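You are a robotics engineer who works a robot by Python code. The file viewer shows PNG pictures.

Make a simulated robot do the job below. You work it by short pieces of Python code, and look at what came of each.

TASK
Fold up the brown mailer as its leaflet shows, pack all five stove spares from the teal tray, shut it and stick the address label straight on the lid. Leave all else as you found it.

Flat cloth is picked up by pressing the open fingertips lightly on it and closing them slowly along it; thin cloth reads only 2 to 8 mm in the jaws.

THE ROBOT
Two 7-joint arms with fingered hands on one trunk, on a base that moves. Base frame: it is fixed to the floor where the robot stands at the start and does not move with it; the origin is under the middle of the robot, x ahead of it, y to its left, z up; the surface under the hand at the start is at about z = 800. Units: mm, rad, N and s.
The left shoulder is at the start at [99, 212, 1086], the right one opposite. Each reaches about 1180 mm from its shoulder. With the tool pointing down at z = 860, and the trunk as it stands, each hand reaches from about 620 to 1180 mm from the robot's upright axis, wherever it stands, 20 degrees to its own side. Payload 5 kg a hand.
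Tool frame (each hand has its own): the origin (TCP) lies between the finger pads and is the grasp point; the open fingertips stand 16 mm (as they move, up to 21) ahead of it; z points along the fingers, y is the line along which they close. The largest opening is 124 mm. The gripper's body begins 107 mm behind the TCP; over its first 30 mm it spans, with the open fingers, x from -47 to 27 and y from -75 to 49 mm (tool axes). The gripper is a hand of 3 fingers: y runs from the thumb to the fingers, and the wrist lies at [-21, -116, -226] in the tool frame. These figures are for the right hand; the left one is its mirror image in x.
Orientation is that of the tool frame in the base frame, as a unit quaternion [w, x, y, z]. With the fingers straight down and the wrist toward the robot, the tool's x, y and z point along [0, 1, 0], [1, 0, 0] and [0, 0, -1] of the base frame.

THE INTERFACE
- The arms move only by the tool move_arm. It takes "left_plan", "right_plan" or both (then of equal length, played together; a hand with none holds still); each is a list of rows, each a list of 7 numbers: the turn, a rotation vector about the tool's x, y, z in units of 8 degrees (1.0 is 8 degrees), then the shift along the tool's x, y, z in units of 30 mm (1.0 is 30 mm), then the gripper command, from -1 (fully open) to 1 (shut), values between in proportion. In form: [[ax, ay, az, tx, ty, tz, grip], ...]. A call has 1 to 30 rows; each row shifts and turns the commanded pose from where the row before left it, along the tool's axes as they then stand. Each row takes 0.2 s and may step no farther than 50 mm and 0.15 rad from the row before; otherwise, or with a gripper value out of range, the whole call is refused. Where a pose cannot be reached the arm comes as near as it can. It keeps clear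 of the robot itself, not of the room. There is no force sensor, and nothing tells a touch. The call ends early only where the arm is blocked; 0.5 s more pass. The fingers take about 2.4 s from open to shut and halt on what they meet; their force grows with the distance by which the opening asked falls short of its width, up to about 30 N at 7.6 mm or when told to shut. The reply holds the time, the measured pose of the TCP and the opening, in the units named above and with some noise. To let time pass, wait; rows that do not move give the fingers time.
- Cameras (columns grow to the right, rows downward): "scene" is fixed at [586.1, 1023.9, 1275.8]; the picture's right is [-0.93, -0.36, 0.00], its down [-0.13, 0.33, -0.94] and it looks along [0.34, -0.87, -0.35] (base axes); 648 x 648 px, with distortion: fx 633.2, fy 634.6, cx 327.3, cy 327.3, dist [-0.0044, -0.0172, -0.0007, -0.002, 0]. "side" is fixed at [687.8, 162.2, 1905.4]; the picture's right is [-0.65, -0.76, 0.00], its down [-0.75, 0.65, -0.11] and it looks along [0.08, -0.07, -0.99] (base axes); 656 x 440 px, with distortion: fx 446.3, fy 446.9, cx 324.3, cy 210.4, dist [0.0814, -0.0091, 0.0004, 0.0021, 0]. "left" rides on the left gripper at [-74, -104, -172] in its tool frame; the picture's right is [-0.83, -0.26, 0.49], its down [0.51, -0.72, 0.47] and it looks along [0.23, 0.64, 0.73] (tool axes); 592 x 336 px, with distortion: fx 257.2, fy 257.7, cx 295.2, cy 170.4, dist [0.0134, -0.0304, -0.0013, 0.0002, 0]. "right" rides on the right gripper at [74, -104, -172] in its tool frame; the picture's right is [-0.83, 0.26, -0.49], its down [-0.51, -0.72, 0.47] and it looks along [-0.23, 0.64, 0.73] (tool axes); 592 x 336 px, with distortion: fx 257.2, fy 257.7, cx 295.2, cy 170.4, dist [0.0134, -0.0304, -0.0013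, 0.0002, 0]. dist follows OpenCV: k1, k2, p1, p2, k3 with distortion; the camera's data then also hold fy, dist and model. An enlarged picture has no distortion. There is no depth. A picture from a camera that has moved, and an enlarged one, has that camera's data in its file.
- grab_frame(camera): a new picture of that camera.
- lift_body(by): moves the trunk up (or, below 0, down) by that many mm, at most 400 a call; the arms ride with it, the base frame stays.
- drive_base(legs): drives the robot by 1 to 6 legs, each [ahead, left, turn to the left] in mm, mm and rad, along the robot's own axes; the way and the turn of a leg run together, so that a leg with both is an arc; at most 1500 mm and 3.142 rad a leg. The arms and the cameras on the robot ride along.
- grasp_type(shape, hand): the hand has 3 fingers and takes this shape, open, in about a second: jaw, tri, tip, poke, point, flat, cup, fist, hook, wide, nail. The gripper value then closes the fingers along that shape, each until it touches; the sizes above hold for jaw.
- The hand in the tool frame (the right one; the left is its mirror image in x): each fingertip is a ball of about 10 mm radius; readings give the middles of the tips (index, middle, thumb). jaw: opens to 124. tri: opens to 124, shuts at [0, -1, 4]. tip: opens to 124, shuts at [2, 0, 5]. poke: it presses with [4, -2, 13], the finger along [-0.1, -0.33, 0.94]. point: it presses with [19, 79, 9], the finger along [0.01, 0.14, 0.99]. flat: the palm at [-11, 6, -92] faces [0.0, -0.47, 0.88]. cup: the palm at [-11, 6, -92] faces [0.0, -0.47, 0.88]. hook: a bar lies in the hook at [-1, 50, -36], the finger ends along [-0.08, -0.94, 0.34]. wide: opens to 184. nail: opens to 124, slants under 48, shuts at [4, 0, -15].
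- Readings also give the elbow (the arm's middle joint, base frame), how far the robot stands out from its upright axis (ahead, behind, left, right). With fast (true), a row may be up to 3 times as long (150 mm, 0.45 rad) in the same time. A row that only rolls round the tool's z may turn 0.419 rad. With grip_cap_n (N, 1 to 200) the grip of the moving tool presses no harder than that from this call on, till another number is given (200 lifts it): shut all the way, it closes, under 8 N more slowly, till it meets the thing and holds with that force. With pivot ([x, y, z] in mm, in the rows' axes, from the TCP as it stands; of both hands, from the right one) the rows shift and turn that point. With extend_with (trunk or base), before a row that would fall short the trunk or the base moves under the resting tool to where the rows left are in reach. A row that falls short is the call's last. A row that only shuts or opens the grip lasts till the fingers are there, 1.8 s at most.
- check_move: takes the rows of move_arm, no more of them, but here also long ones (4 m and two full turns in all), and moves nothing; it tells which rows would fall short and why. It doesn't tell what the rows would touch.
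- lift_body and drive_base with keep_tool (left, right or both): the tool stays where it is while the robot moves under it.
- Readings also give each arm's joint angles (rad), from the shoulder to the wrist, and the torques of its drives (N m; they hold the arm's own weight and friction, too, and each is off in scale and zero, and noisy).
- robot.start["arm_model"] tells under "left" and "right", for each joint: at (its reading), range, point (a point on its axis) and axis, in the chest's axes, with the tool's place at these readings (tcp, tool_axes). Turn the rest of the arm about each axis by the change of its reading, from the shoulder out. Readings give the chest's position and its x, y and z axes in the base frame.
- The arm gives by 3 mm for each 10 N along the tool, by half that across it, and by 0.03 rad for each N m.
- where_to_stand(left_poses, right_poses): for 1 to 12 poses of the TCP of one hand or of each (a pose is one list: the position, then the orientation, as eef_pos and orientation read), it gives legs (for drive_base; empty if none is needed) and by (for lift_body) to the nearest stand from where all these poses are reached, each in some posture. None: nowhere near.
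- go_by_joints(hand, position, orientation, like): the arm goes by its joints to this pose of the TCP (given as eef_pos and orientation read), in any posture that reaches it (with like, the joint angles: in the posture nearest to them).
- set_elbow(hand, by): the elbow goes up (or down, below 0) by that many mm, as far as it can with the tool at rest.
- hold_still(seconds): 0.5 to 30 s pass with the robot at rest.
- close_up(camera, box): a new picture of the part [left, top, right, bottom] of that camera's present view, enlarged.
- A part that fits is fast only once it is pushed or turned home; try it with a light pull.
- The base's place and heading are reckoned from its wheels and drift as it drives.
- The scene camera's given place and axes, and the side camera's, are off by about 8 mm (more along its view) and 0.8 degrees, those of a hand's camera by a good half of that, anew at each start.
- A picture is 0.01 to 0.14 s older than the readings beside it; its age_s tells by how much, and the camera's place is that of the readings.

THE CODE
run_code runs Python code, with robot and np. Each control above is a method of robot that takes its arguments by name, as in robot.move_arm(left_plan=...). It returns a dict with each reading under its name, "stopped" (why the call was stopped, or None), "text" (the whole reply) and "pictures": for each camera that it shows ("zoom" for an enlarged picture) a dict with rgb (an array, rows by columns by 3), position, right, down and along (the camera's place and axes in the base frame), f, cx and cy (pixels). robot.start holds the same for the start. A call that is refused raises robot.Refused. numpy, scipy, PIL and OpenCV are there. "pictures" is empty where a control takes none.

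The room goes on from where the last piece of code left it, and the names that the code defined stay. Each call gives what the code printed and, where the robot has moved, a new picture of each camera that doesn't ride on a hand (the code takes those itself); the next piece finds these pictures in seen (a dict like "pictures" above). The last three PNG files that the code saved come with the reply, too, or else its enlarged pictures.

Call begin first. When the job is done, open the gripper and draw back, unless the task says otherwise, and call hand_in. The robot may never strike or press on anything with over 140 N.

Request:
begin()

```text
The code runs in /workdir/runs/start0.
time: 0.0
left_eef_pos: [679.0, 335.3, 1005.4]
left_orientation: [0.0, 0.707, 0.708, 0.0]
left_gripper_width: 123.4
left_shape: jaw
left_fingertips: [[-9.3, 71.0, 4.2], [16.5, 71.1, 4.4], [-0.2, -71.3, 2.1]]
left_joint angles: [1.491, 0.913, -0.272, 2.138, 1.009, -1.894, 0.637]
left_joint torques: [22.97, 12.82, 12.26, 0.91, -0.67, 1.16, 0.19]
left_elbow: [349.1, 583.6, 918.1]
right_eef_pos: [643.5, -240.2, 1041.3]
right_orientation: [0.001, 0.707, 0.707, 0.0]
right_gripper_width: 123.6
right_shape: jaw
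right_fingertips: [[9.8, 71.1, 4.6], [-15.1, 72.5, 4.4], [0.1, -72.3, 2.6]]
right_joint angles: [1.826, 0.951, -0.637, 2.238, -1.988, 1.887, -2.189]
right_joint torques: [31.68, 10.27, 15.75, -3.0, -1.13, 0.24, 0.12]
right_elbow: [384.2, -588.1, 1005.9]
trunk travel left (down, up): [-275.0, 288.0]
robot x, y, heading: [-3.2, -3.5, 0.002]
stands out: [774.0, 297.0, 682.0, 683.0]
chest position: [82.7, -0.1, 1097.1]
chest axes: [[0.8074, 0.0, -0.59], [0.0, 1.0, 0.0], [0.59, 0.0, 0.8074]]
at 0 s; pictures: scene, side
```

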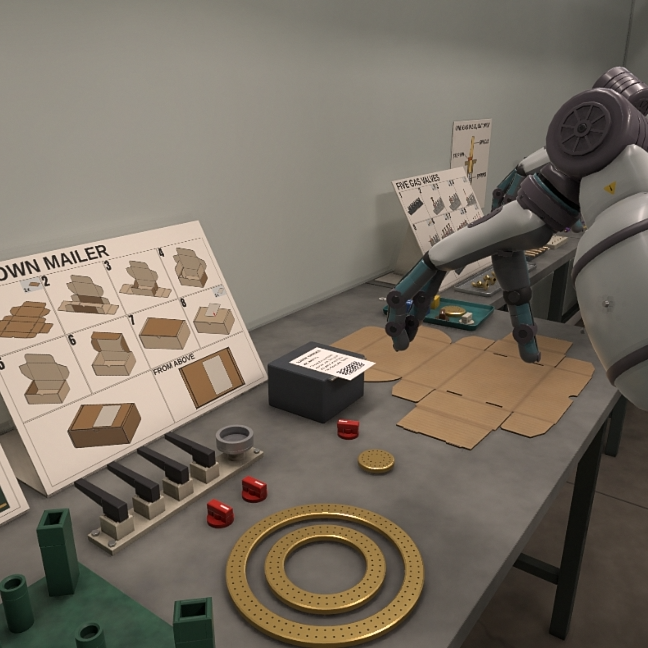

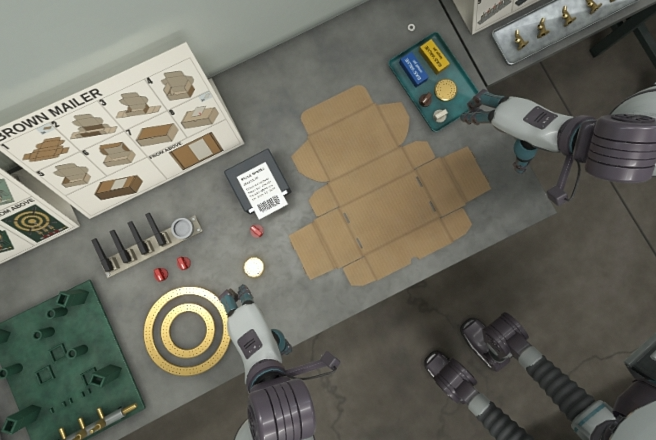

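```python
from PIL import Image
import json
def sv(p,name,scale=1):
    im=Image.fromarray(np.asarray(p['rgb']).astype(np.uint8))
    if scale!=1: im=im.resize((int(im.width*scale),int(im.height*scale)),Image.LANCZOS)
    im.save(name)
r=robot.close_up(camera='scene',box=[0,215,270,485]); sv(r['pictures']['zoom'],'a.png')
r=robot.close_up(camera='side',box=[0,30,250,230]); sv(r['pictures']['zoom'],'b.png')
r=robot.close_up(camera='side',box=[270,60,510,300]); sv(r['pictures']['zoom'],'c.png')
print(r['text'])
print({k:(v if k!='rgb' else v.shape) for k,v in r['pictures']['zoom'].items()})
print(robot.start.keys())
print(robot.start['arm_model'])
```

```text
1.87 times; it has an f, cx and cy of its own
{'position': array([ 687.8,  162.2, 1905.4]), 'right': array([-0.6511, -0.759 ,  0.    ]), 'down': array([-0.7545,  0.6473, -0.108 ]), 'along': array([ 0.0819, -0.0703, -0.9942]), 'f': 832.4, 'cx': 208.1, 'cy': 277.5, 'age_s': 0.078, 'rgb': (444, 656, 3)}
dict_keys(['stopped', 'text', 'time', 'left_eef_pos', 'left_orientation', 'left_gripper_width', 'left_shape', 'left_fingertips', 'left_joint angles', 'left_joint torques', 'left_elbow', 'right_eef_pos', 'right_orientation', 'right_gripper_width', 'right_shape', 'right_fingertips', 'right_joint angles', 'right_joint torques', 'right_elbow', 'trunk travel left (down, up)', 'robot x, y, heading', 'stands out', 'chest position', 'chest axes', 'pictures', 'arm_model'])
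{'left': {'at': [1.49103, 0.91351, -0.27192, 2.13768, 1.00863, -1.89438, 0.6367], 'range': [[-1.15192, 2.96706], [-0.40143, 2.56563], [-2.56563, 2.56563], [0.03491, 2.51327], [-2.86234, 2.86234], [-2.00713, 2.00713], [-3.00197, 3.00197]], 'point': [[20.0, 127.9, 0.0], [20.0, 211.7, 0.0], [107.4, 325.3, -7.0], [321.7, 584.6, 10.6], [333.9, 525.7, 143.4], [308.9, 356.5, 390.2], [361.5, 356.5, 374.3]], 'axis': [[0.0, -1.0, 0.0], [0.0798, 0.0, 0.9968], [-0.609, -0.7917, 0.0487], [0.7387, -0.5885, -0.3286], [0.0834, 0.5636, -0.8218], [-0.1721, -0.8042, -0.569], [-0.9571, -0.0001, 0.2897]], 'slides': [False, False, False, False, False, False, False], 'tcp': [535.5, 335.2, 276.4], 'tool_axes': [[-0.0001, 1.0, -0.0001], [0.8073, 0.0001, 0.5901], [0.5901, 0.0, -0.8073]]}, 'right': {'at': [1.82579, 0.95208, -0.63722, 2.23769, -1.98845, 1.88653, -2.18847], 'range': [[-1.15192, 2.96706], [-0.40143, 2.56563], [-2.56563, 2.56563], [0.03491, 2.51327], [-2.86234, 2.86234], [-2.00713, 2.00713], [-3.00197, 3.00197]], 'point': [[20.0, -128.0, 0.0], [20.0, -211.7, 0.0], [100.5, -328.6, 21.0], [298.1, -589.1, 102.3], [300.3, -494.9, 213.6], [258.9, -262.1, 398.8], [311.5, -262.1, 382.9]], 'axis': [[0.0, -1.0, 0.0], [0.2523, 0.0, -0.9677], [0.5612, -0.8146, 0.1463], [-0.7837, -0.4662, 0.4105], [-0.138, 0.775, 0.6167], [-0.2358, 0.5791, -0.7805], [0.9572, -0.0001, -0.2893]], 'slides': [False, False, False, False, False, False, False], 'tcp': [485.5, -240.8, 285.1], 'tool_axes': [[0.0001, 1.0, -0.0001], [0.8071, 0.0, 0.5904], [0.5904, -0.0002, -0.8071]]}}
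at 0 s; pictures: a.png, b.png, c.png
```

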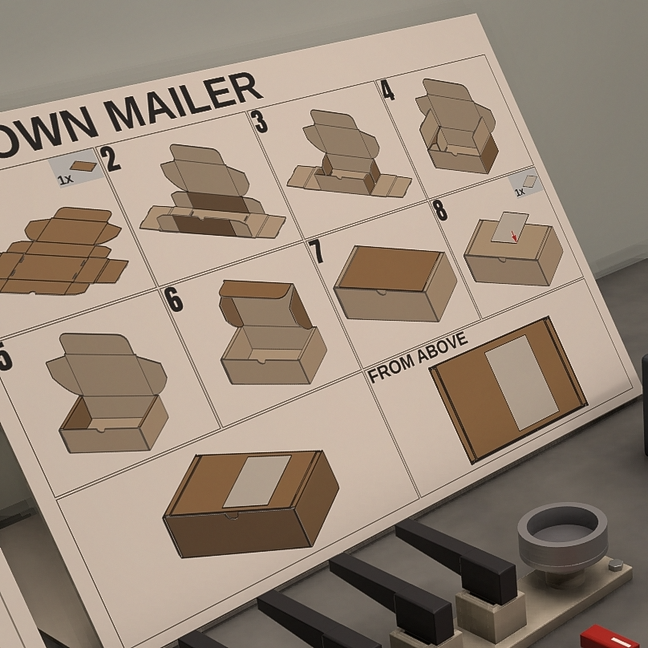

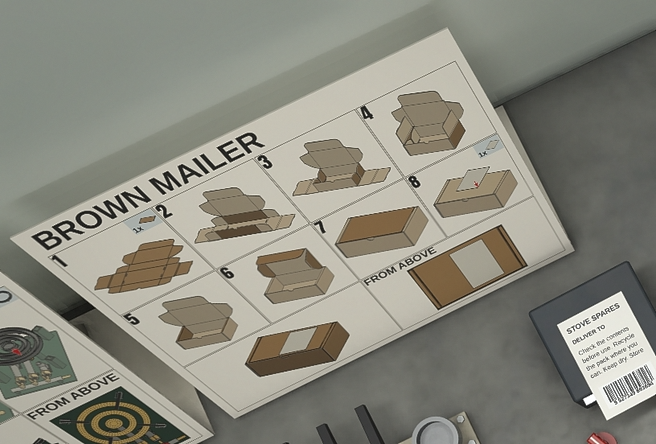

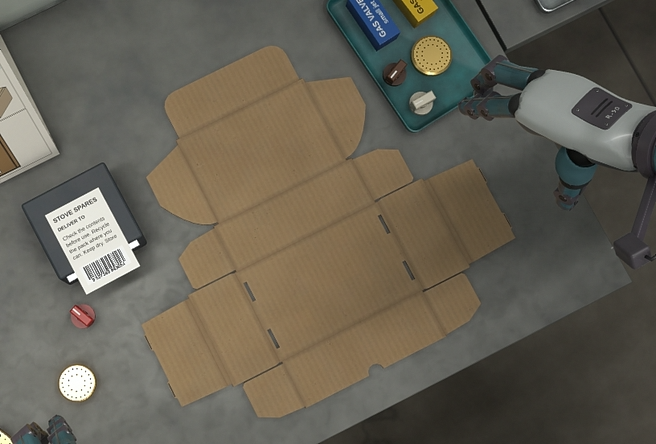

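```python
def zoom(cam,box,name):
    r=robot.close_up(camera=cam,box=box); p=r['pictures']['zoom']; sv(p,name); return p
zoom('scene',[35,255,145,365],'a.png')
zoom('scene',[130,230,240,340],'b.png')
zoom('scene',[0,310,140,450],'c.png')
```

```text
at 0 s; pictures: a.png, b.png, c.png
```

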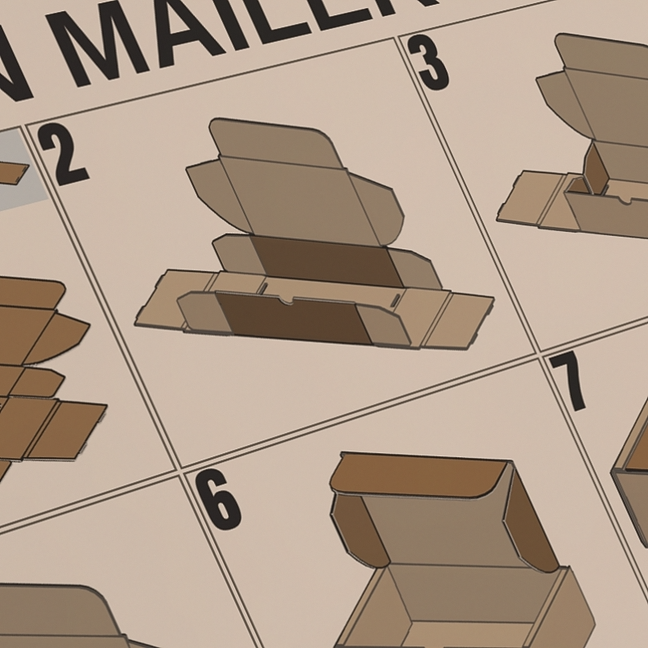

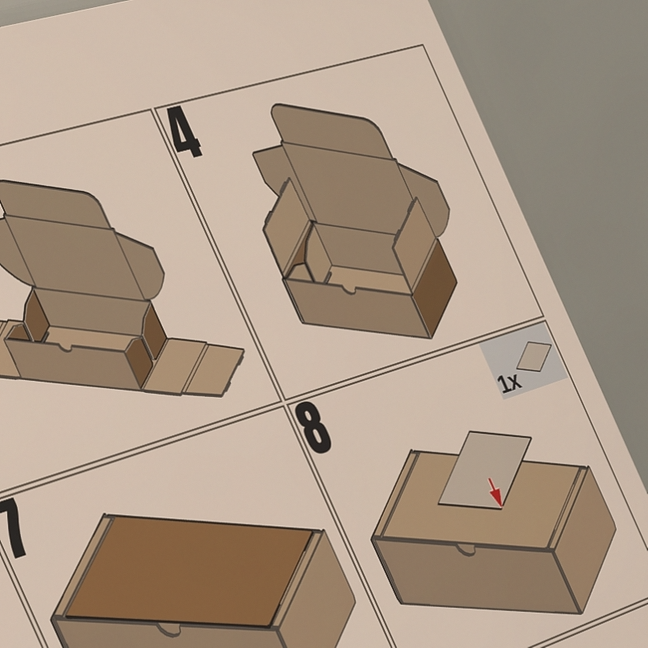

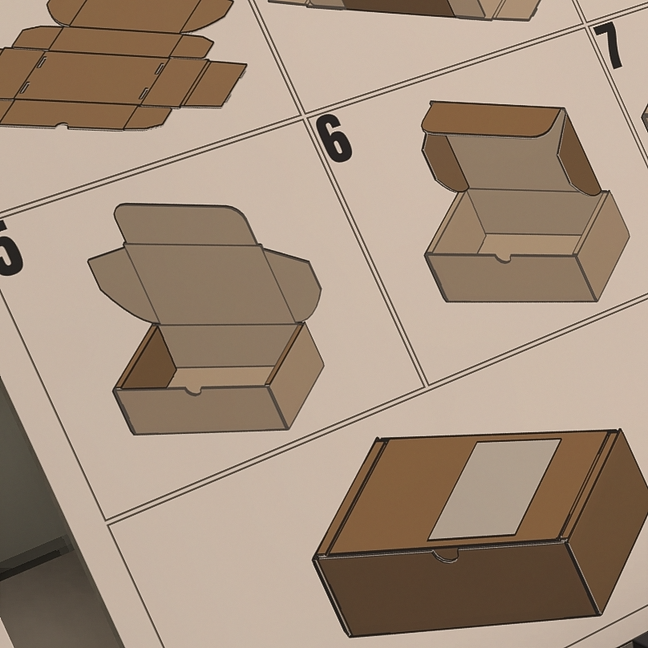

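```python
import cv2
from scipy.spatial.transform import Rotation as Rot
np.set_printoptions(precision=1,suppress=True,linewidth=160)
def proj(p,P):
    P=np.asarray(P,float); d=P-np.asarray(p['position'])
    x=d@np.asarray(p['right']); y=d@np.asarray(p['down']); z=d@np.asarray(p['along'])
    x=x/z;y=y/z
    if 'dist' in p and p['dist'] is not None:
        k1,k2,p1,p2,k3=p['dist']; r2=x*x+y*y; g=1+k1*r2+k2*r2**2+k3*r2**3
        x,y=x*g+2*p1*x*y+p2*(r2+2*x*x), y*g+p1*(r2+2*y*y)+2*p2*x*y
    fx=p.get('f',p.get('fx')); fy=p.get('fy',fx)
    return np.stack([fx*x+p['cx'],fy*y+p['cy']],-1)
def ray(p,uv):
    fx=p.get('f',p.get('fx')); fy=p.get('fy',fx)
    K=np.array([[fx,0,p['cx']],[0,fy,p['cy']],[0,0,1.]])
    D=np.array(p['dist'],float) if p.get('dist') is not None else np.zeros(5)
    xy=cv2.undistortPoints(np.array([[uv]],float),K,D)[0,0]
    d=xy[0]*np.asarray(p['right'])+xy[1]*np.asarray(p['down'])+np.asarray(p['along'])
    return np.asarray(p['position'],float),d/np.linalg.norm(d)
def onz(p,uv,z):
    o,d=ray(p,uv); return o+d*(z-o[2])/d[2]
def tri(*obs):
    A=np.zeros((3,3));b=np.zeros(3);R=[]
    for p,uv in obs:
        o,d=ray(p,uv);M=np.eye(3)-np.outer(d,d);A+=M;b+=M@o;R.append((o,M))
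    X=np.linalg.solve(A,b); return X,[round(float(np.linalg.norm(M@(X-o))),1) for o,M in R]
for c in ['left','right']:
    r=robot.grab_frame(camera=c); p=r['pictures'][c]; print({k:(v if k!='rgb' else v.shape) for k,v in p.items()}); sv(p,c+'.png',2)
print({k:(v if k!='rgb' else v.shape) for k,v in robot.start['pictures']['side'].items()})
zoom('side',[375,20,495,140],'c.png')
```

```text
{'position': array([ 573.7,  261.4, 1176.7]), 'right': array([-0.3, -0.8, -0.5]), 'down': array([-0.7,  0.5, -0.5]), 'along': array([ 0.6,  0.2, -0.7]), 'f': 257.2, 'cx': 295.2, 'cy': 170.4, 'fy': 257.7, 'dist': array([ 0., -0., -0.,  0.,  0.]), 'model': 'radial', 'age_s': 0.094, 'rgb': (336, 592, 3)}
{'position': array([ 539.4, -166.4, 1213. ]), 'right': array([ 0.3, -0.8,  0.5]), 'down': array([-0.7, -0.5, -0.5]), 'along': array([ 0.6, -0.2, -0.7]), 'f': 257.2, 'cx': 295.2, 'cy': 170.4, 'fy': 257.7, 'dist': array([ 0., -0., -0.,  0.,  0.]), 'model': 'radial', 'age_s': 0.081, 'rgb': (336, 592, 3)}
{'position': array([ 687.8,  162.2, 1905.4]), 'right': array([-0.7, -0.8,  0. ]), 'down': array([-0.8,  0.6, -0.1]), 'along': array([ 0.1, -0.1, -1. ]), 'f': 446.3, 'cx': 324.3, 'cy': 210.4, 'fy': 446.9, 'dist': array([ 0.1, -0. ,  0. ,  0. ,  0. ]), 'model': 'radial', 'age_s': 0.078, 'rgb': (440, 656, 3)}
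at 0 s; pictures: left.png, right.png, c.png
```

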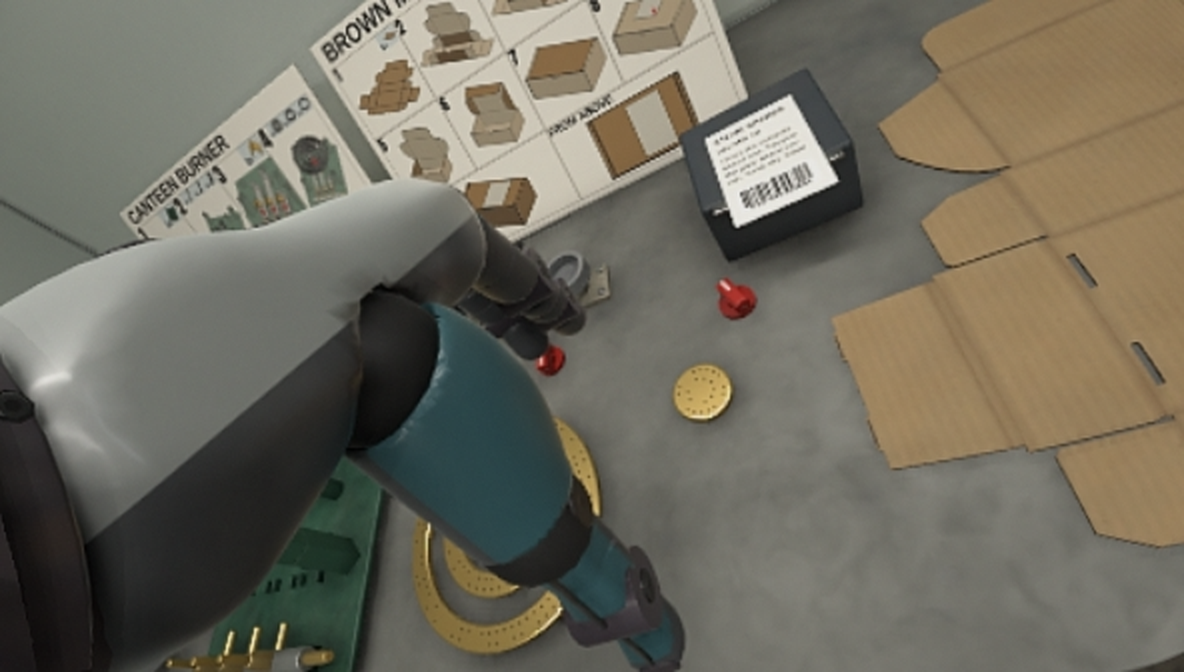

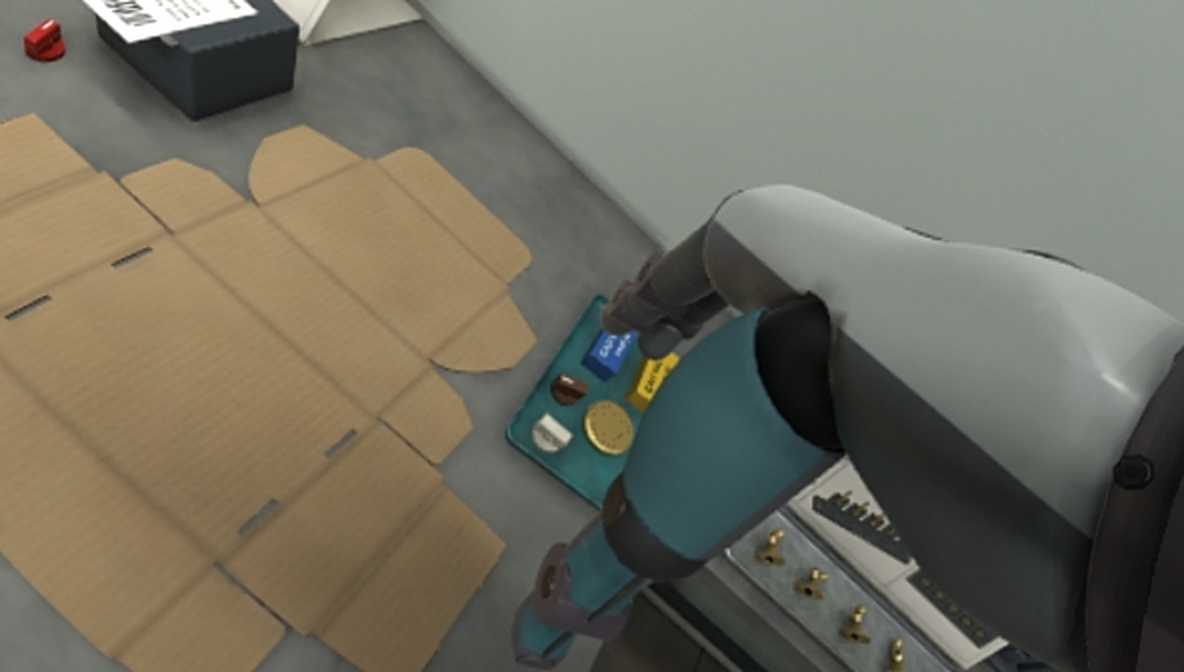

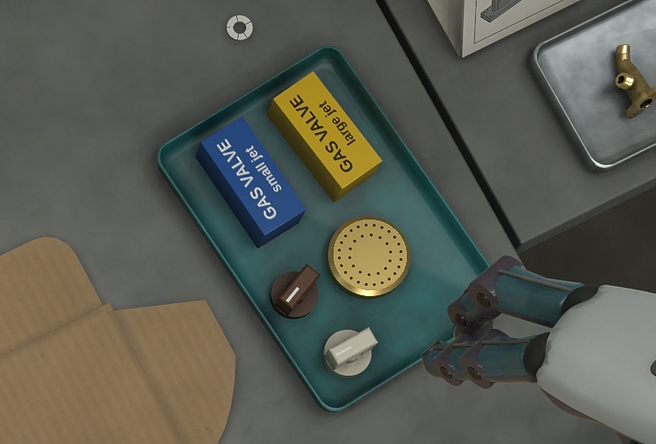

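```python
np.set_printoptions(precision=3,suppress=True,linewidth=160)
def ortho(p,z,xr,yr,s=1.5,frame=None,grid=50):
    # picture: up = +x, left = +y ; frame=(origin xy, angle)
    xs=np.arange(xr[1],xr[0],-1/s); ys=np.arange(yr[1],yr[0],-1/s)
    X,Y=np.meshgrid(xs,ys,indexing='ij')
    if frame is not None:
        o,a=frame; X,Y=o[0]+np.cos(a)*X-np.sin(a)*Y,o[1]+np.sin(a)*X+np.cos(a)*Y
    uv=proj(p,np.stack([X,Y,np.full_like(X,z)],-1)).astype(np.float32)
    im=cv2.remap(np.asarray(p['rgb']).astype(np.uint8),uv[...,0],uv[...,1],cv2.INTER_CUBIC)
    if grid:
        for x in np.arange(np.ceil(xr[0]/grid)*grid,xr[1],grid):
            r=int(round((xr[1]-x)*s)); cv2.putText(im,str(int(x)),(0,r),0,0.4,(255,255,0),1)
            for y in np.arange(np.ceil(yr[0]/grid)*grid,yr[1],grid):
                c=int(round((yr[1]-y)*s)); cv2.drawMarker(im,(c,r),(0,255,255),cv2.MARKER_CROSS,5,1)
        for y in np.arange(np.ceil(yr[0]/grid)*grid,yr[1],grid):
            c=int(round((yr[1]-y)*s)); cv2.putText(im,str(int(y)),(c-10,10),0,0.4,(255,255,0),1)
    return im
def save(im,n): Image.fromarray(im).save(n)
PL=robot.grab_frame(camera='left')['pictures']['left'];PR=robot.grab_frame(camera='right')['pictures']['right']
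PS=robot.close_up(camera='side',box=[270,60,510,300])['pictures']['zoom']
PC=robot.close_up(camera='scene',box=[320,250,620,500])['pictures']['zoom']
save(ortho(PS,800,(400,1050),(-400,350)),'a.png')
save(ortho(PR,800,(400,1050),(-400,350)),'b.png')
save(ortho(PL,800,(400,1050),(-400,350)),'c.png')
```

```text
at 0 s; pictures: a.png, b.png, c.png
```

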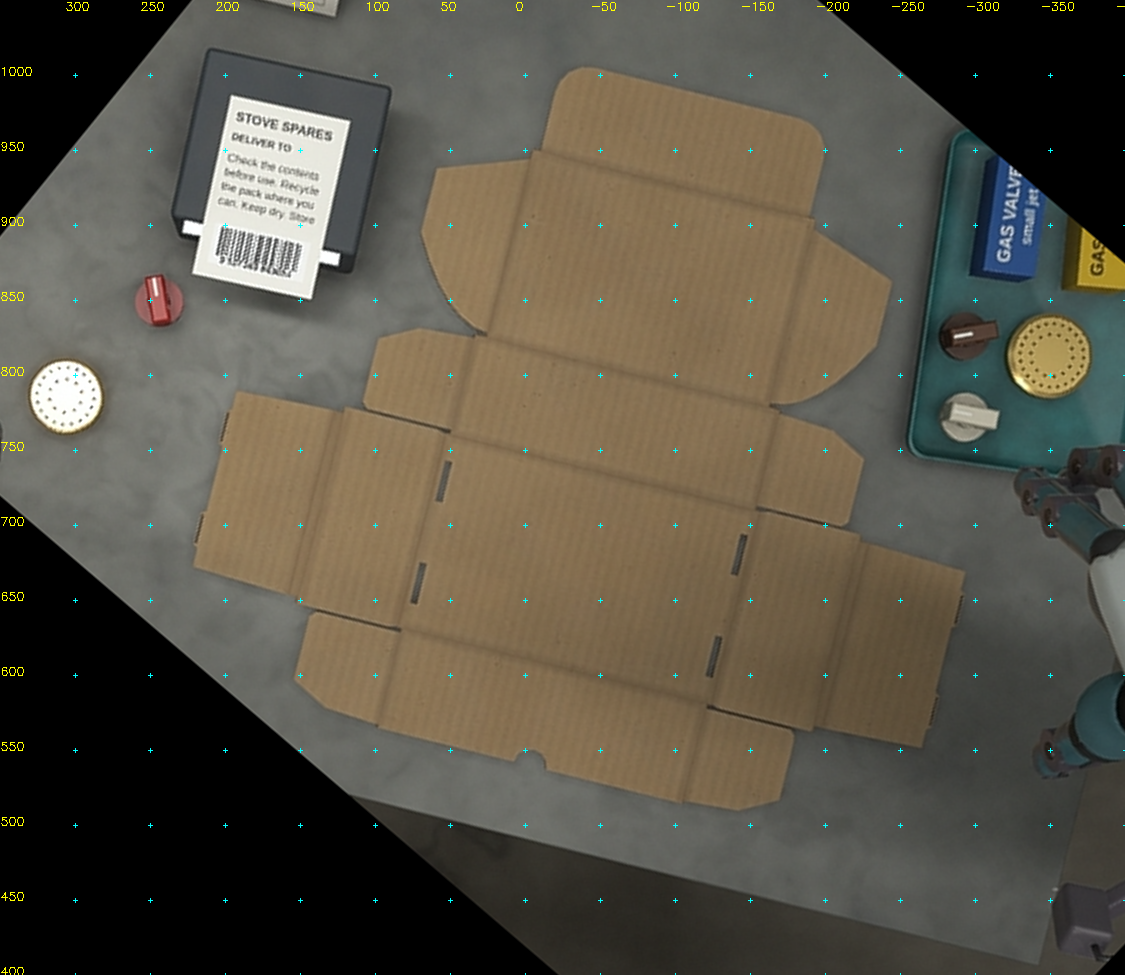

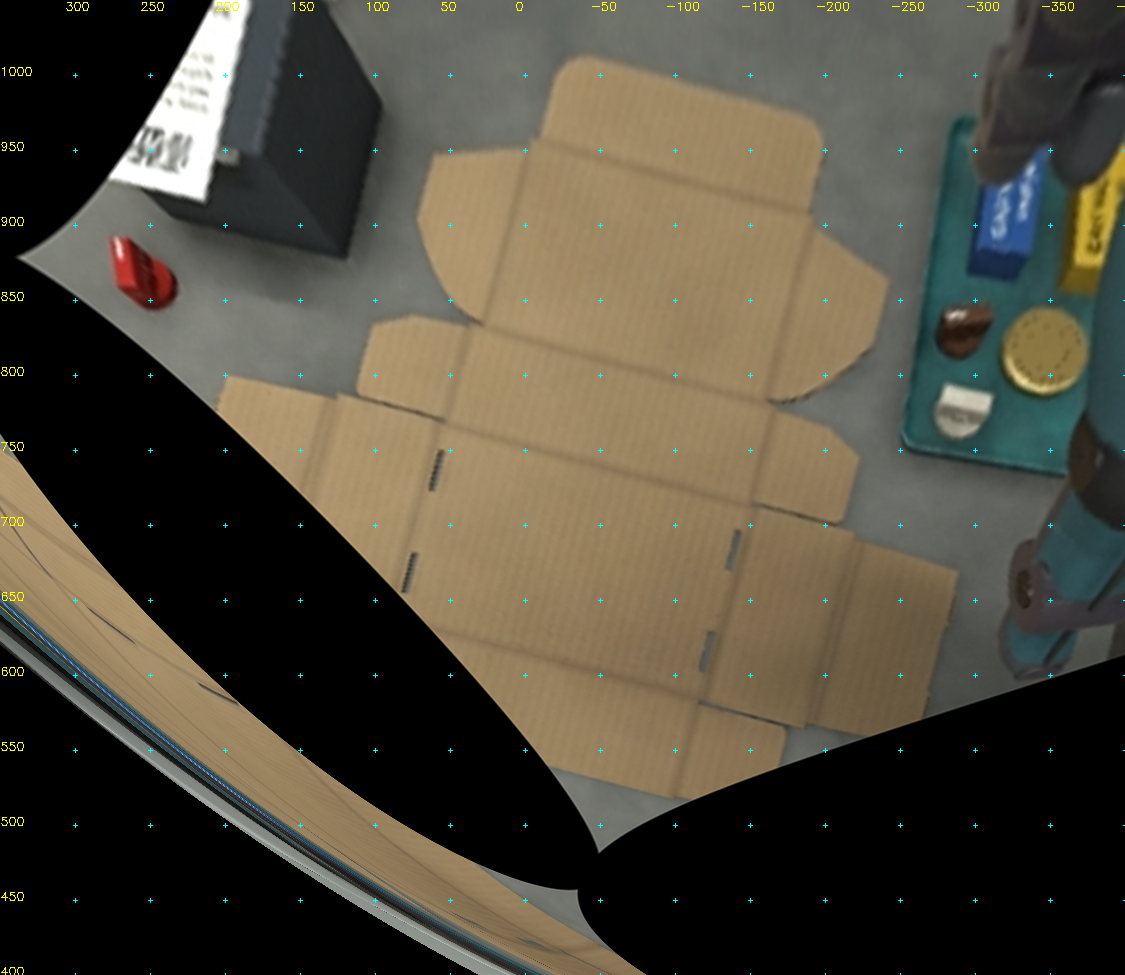

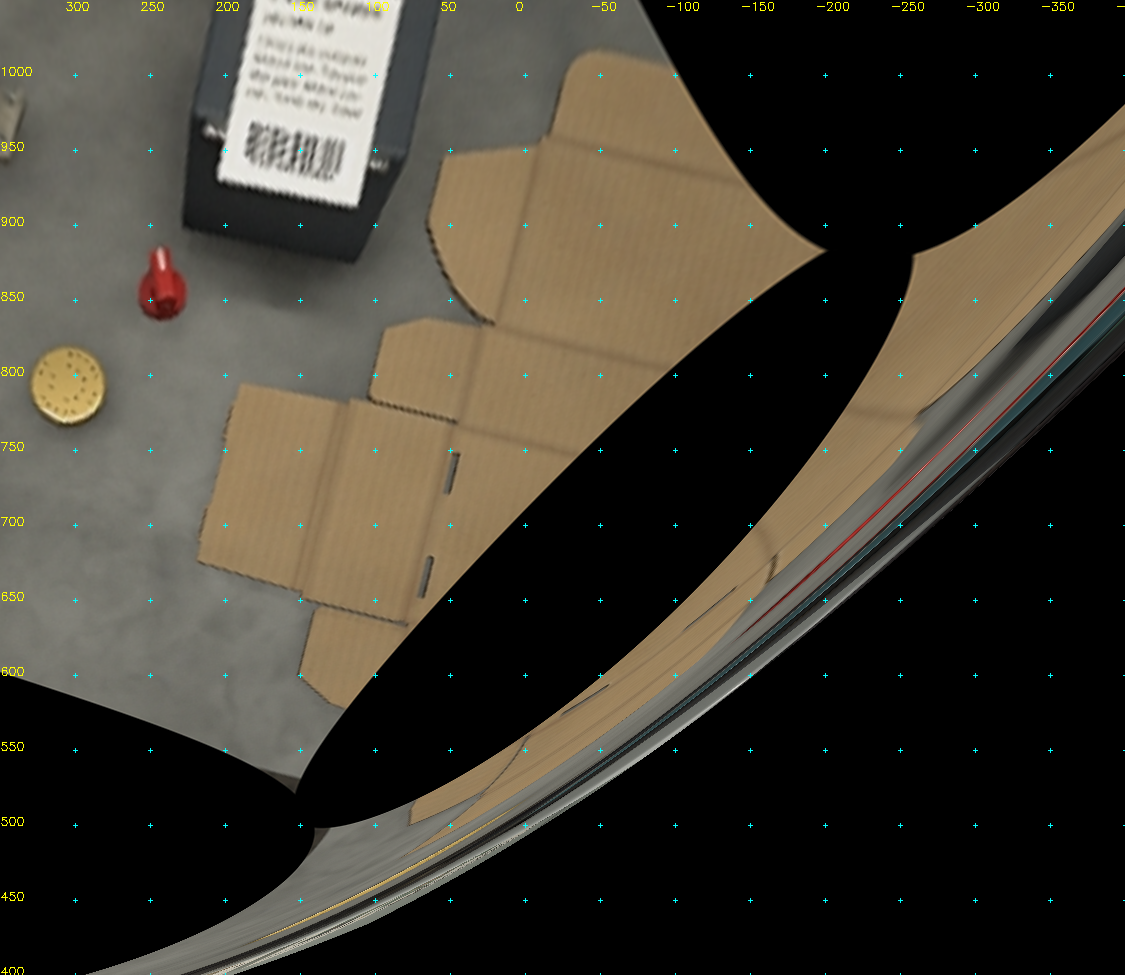

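```python
FR=((670.7,-36),np.radians(-14.15))
save(ortho(PS,802,(-200,360),(-320,320),s=2,frame=FR),'a.png')
zoom('scene',[380,360,500,460],'b.png')
zoom('scene',[490,340,610,450],'c.png')
```

```text
at 0 s; pictures: a.png, b.png, c.png
```

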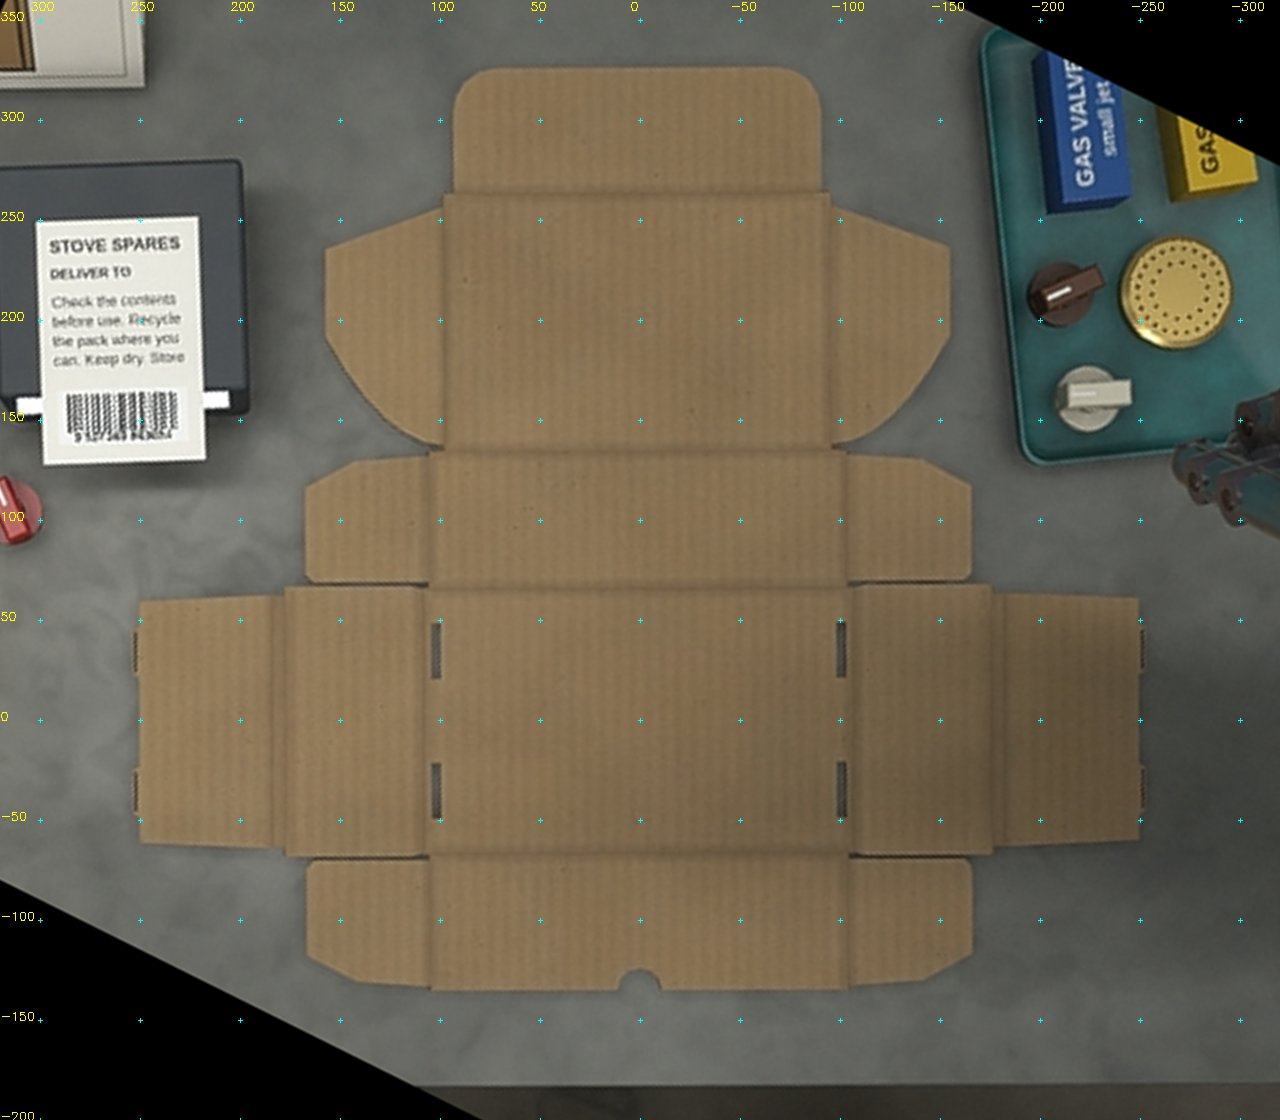

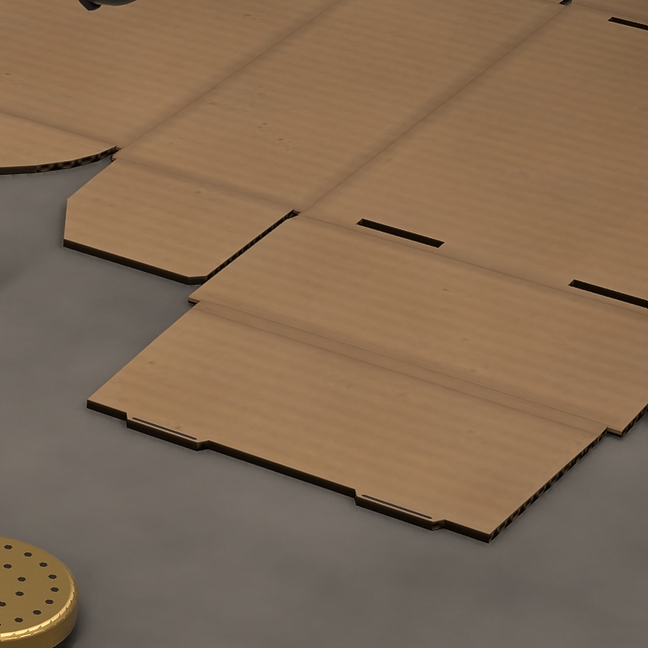

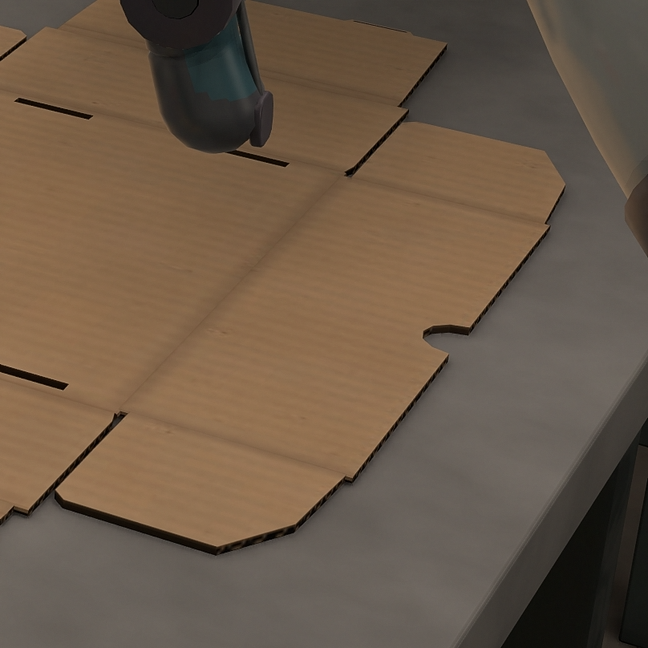

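```python
np.set_printoptions(precision=1,suppress=True,linewidth=160)
ST=dict(robot.start)
def upd(r):
    for k,v in r.items():
        if k not in('pictures',): ST[k]=v
    return r
def q2R(q): return Rot.from_quat([q[1],q[2],q[3],q[0]]).as_matrix()
def R2q(R):
    q=Rot.from_matrix(R).as_quat(); return [float(q[3]),float(q[0]),float(q[1]),float(q[2])]
def pose(h): return np.array(ST[h+'_eef_pos'],float),q2R(ST[h+'_orientation'])
def shape(h,s):
    r=upd(robot.grasp_type(shape=s,hand=h)); return r
ims=[]
for s in ['nail','poke','point','flat','hook','tip']:
    r=shape('left',s); print(s,r['left_fingertips'],r['left_gripper_width'],r['left_eef_pos'],r['time'])
    p=robot.close_up(camera='scene',box=[350,150,620,420])['pictures']['zoom']
    im=np.asarray(p['rgb']).copy(); cv2.putText(im,s,(10,30),0,1,(255,255,0),2); ims.append(cv2.resize(im,(500,500)))
save(np.vstack([np.hstack(ims[:3]),np.hstack(ims[3:])]),'a.png')
print(r['text'])
```

```text
nail [[-1.4, 67.3, 4.3], [13.1, -3.2, -51.1], [-0.2, -71.3, 2.1]] 119.2 [679.0, 335.3, 1005.5] 0.9
poke [[-4.1, 5.6, 4.6], [13.2, -4.0, -49.9], [-15.1, -0.7, -43.8]] 0.3 [678.8, 335.5, 1005.6] 2.5
point [[-18.8, 79.8, -0.6], [14.5, -9.6, -63.7], [-24.5, 41.0, -33.3]] 0.3 [678.9, 335.3, 1005.5] 4.1
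flat [[-15.6, 116.8, -28.4], [14.9, 126.6, -19.3], [-51.9, 68.6, -58.4]] 119.2 [679.2, 335.2, 1005.5] 5.0
hook [[-11.9, 43.1, -18.8], [15.7, 48.8, -10.6], [-61.6, 61.2, -53.2]] 40.0 [679.0, 335.3, 1005.5] 5.9
tip [[0.7, 69.5, 3.2], [12.7, -3.2, -54.0], [-7.8, -65.9, 3.9]] 111.6 [678.9, 335.4, 1005.5] 6.8
time: 6.8
left_eef_pos: [678.9, 335.4, 1005.5]
left_orientation: [0.0, 0.707, 0.708, 0.0]
left_gripper_width: 111.6
left_shape: tip
left_fingertips: [[0.7, 69.5, 3.2], [12.7, -3.2, -54.0], [-7.8, -65.9, 3.9]]
left_joint angles: [1.491, 0.915, -0.272, 2.138, 1.009, -1.894, 0.635]
left_joint torques: [23.97, 12.45, 11.51, 2.09, -0.53, 1.16, 0.02]
left_elbow: [348.9, 584.4, 915.9]
right_eef_pos: [643.5, -240.1, 1041.4]
right_orientation: [0.001, 0.707, 0.707, 0.0]
right_gripper_width: 123.9
right_shape: jaw
right_fingertips: [[9.8, 71.1, 4.6], [-15.1, 72.5, 4.4], [0.1, -72.3, 2.6]]
right_joint angles: [1.826, 0.951, -0.637, 2.238, -1.988, 1.887, -2.189]
right_joint torques: [31.07, 10.21, 14.27, -3.24, -1.21, 0.22, 0.12]
right_elbow: [384.2, -588.1, 1005.9]
trunk travel left (down, up): [-275.0, 288.0]
robot x, y, heading: [-3.2, -3.5, 0.002]
stands out: [761.0, 297.0, 682.0, 683.0]
chest position: [82.6, -0.1, 1097.1]
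chest axes: [[0.8074, 0.0, -0.59], [0.0, 1.0, 0.0], [0.59, 0.0001, 0.8074]]
at 7 s; pictures: scene, side, a.png
```

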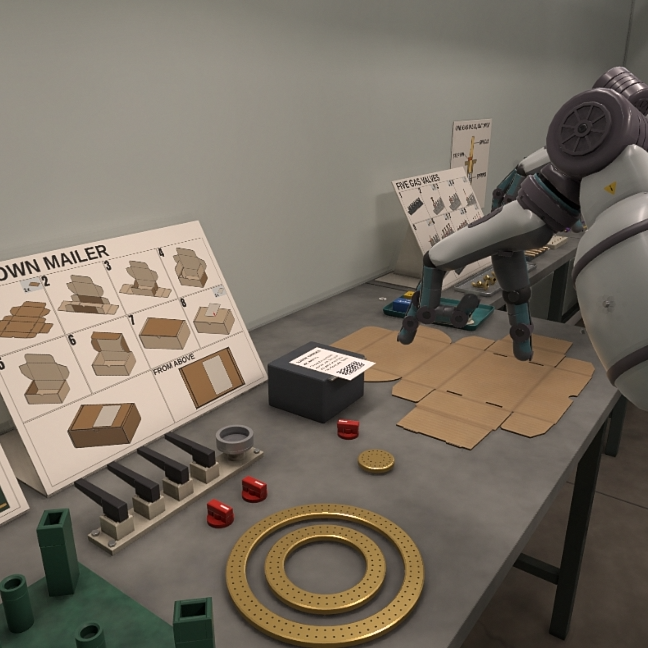

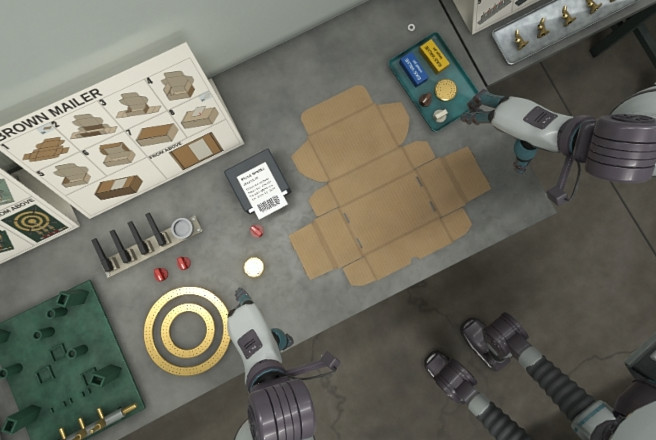

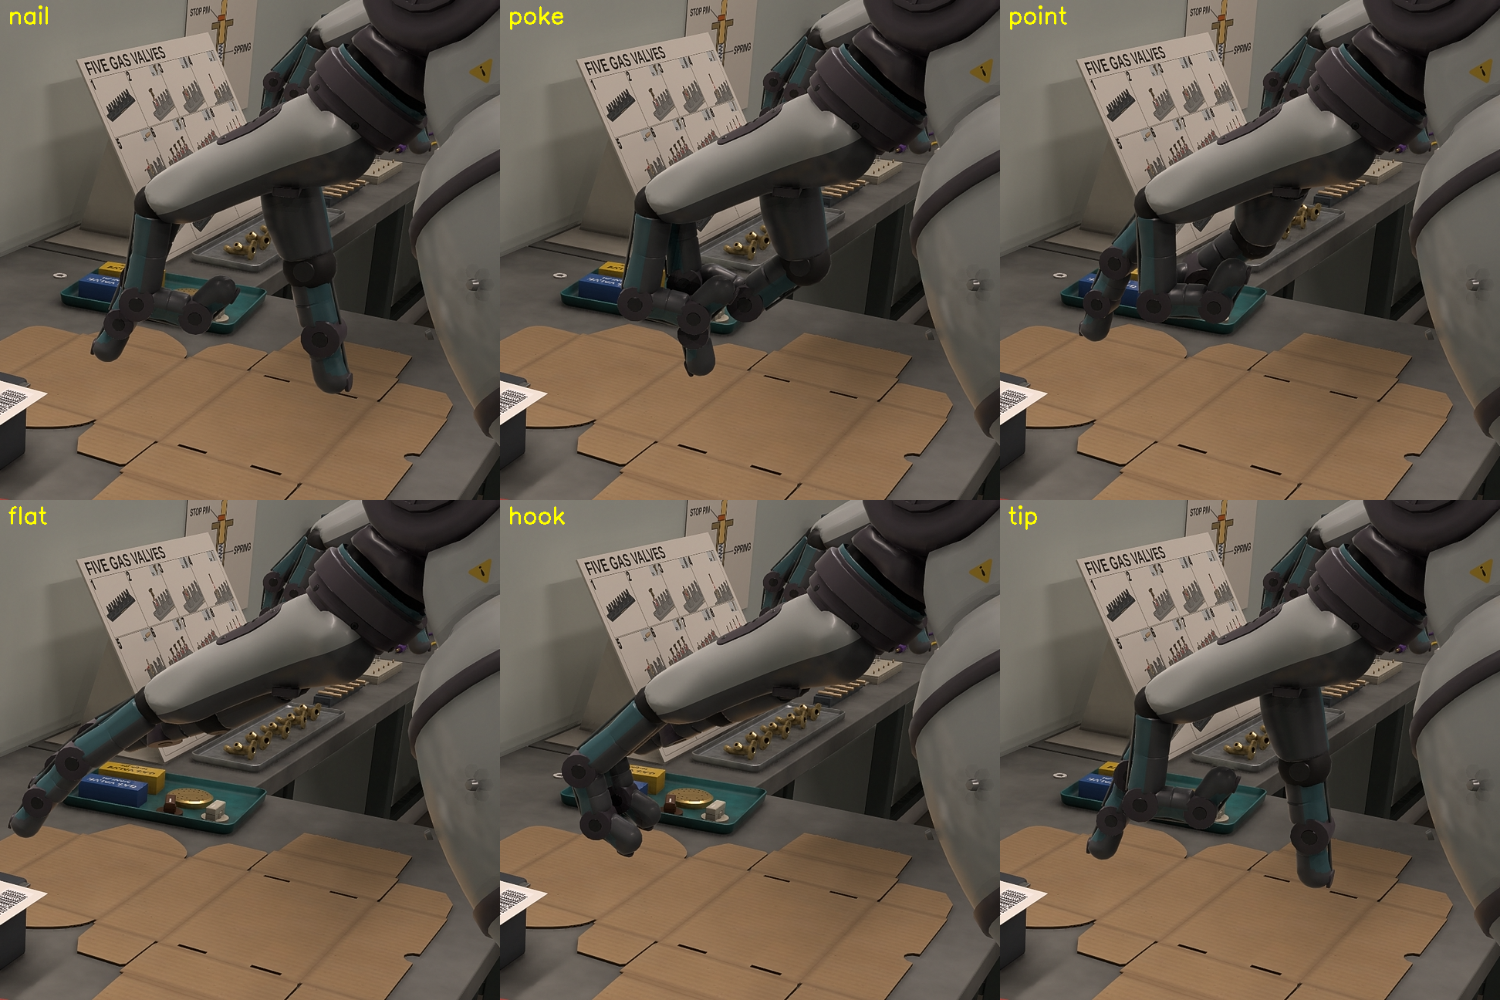

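```python
def grip(h,g,n=1,cap=None):
    kw={h+'_plan':[[0,0,0,0,0,0,g]]*n}
    if cap: kw['grip_cap_n']=cap
    return upd(robot.move_arm(**kw))
shape('left','nail'); ims=[]
for g in [-1,0,0.25,0.5,0.75,1]:
    r=grip('left',g,2); print(g,r['left_fingertips'],r['left_gripper_width'],r['left_eef_pos'],r['time'])
    p=robot.close_up(camera='scene',box=[390,230,550,390])['pictures']['zoom']
    im=np.asarray(p['rgb']).copy(); cv2.putText(im,str(g),(10,30),0,1,(255,255,0),2); ims.append(cv2.resize(im,(500,500)))
save(np.vstack([np.hstack(ims[:3]),np.hstack(ims[3:])]),'a.png')
print(r['pictures'].keys())
```

```text
-1 [[0.7, 69.5, 3.2], [13.5, -4.7, -55.8], [-0.5, -72.0, 1.7]] 117.8 [679.0, 335.3, 1005.5] 8.3
0 [[-1.0, 40.7, -3.6], [13.5, -4.7, -55.8], [-0.1, -43.2, -4.0]] 62.2 [679.0, 335.3, 1005.5] 10.1
0.25 [[-3.1, 32.8, -14.2], [12.7, -4.3, -57.2], [-3.1, -33.6, -16.1]] 47.5 [679.0, 335.3, 1005.4] 11.5
0.5 [[-4.1, 24.2, -14.6], [13.2, -4.7, -55.8], [-3.1, -26.3, -16.4]] 31.3 [679.0, 335.3, 1005.4] 12.9
0.75 [[-4.4, 18.3, -13.9], [13.0, -4.8, -56.7], [-3.1, -19.0, -14.8]] 15.9 [679.0, 335.3, 1005.4] 14.4
1 [[-7.2, 5.4, -14.7], [13.5, -4.9, -60.9], [-2.0, -8.1, -17.4]] 0.0 [679.0, 335.3, 1005.5] 15.9
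dict_keys([])
at 16 s; pictures: scene, side, a.png
```

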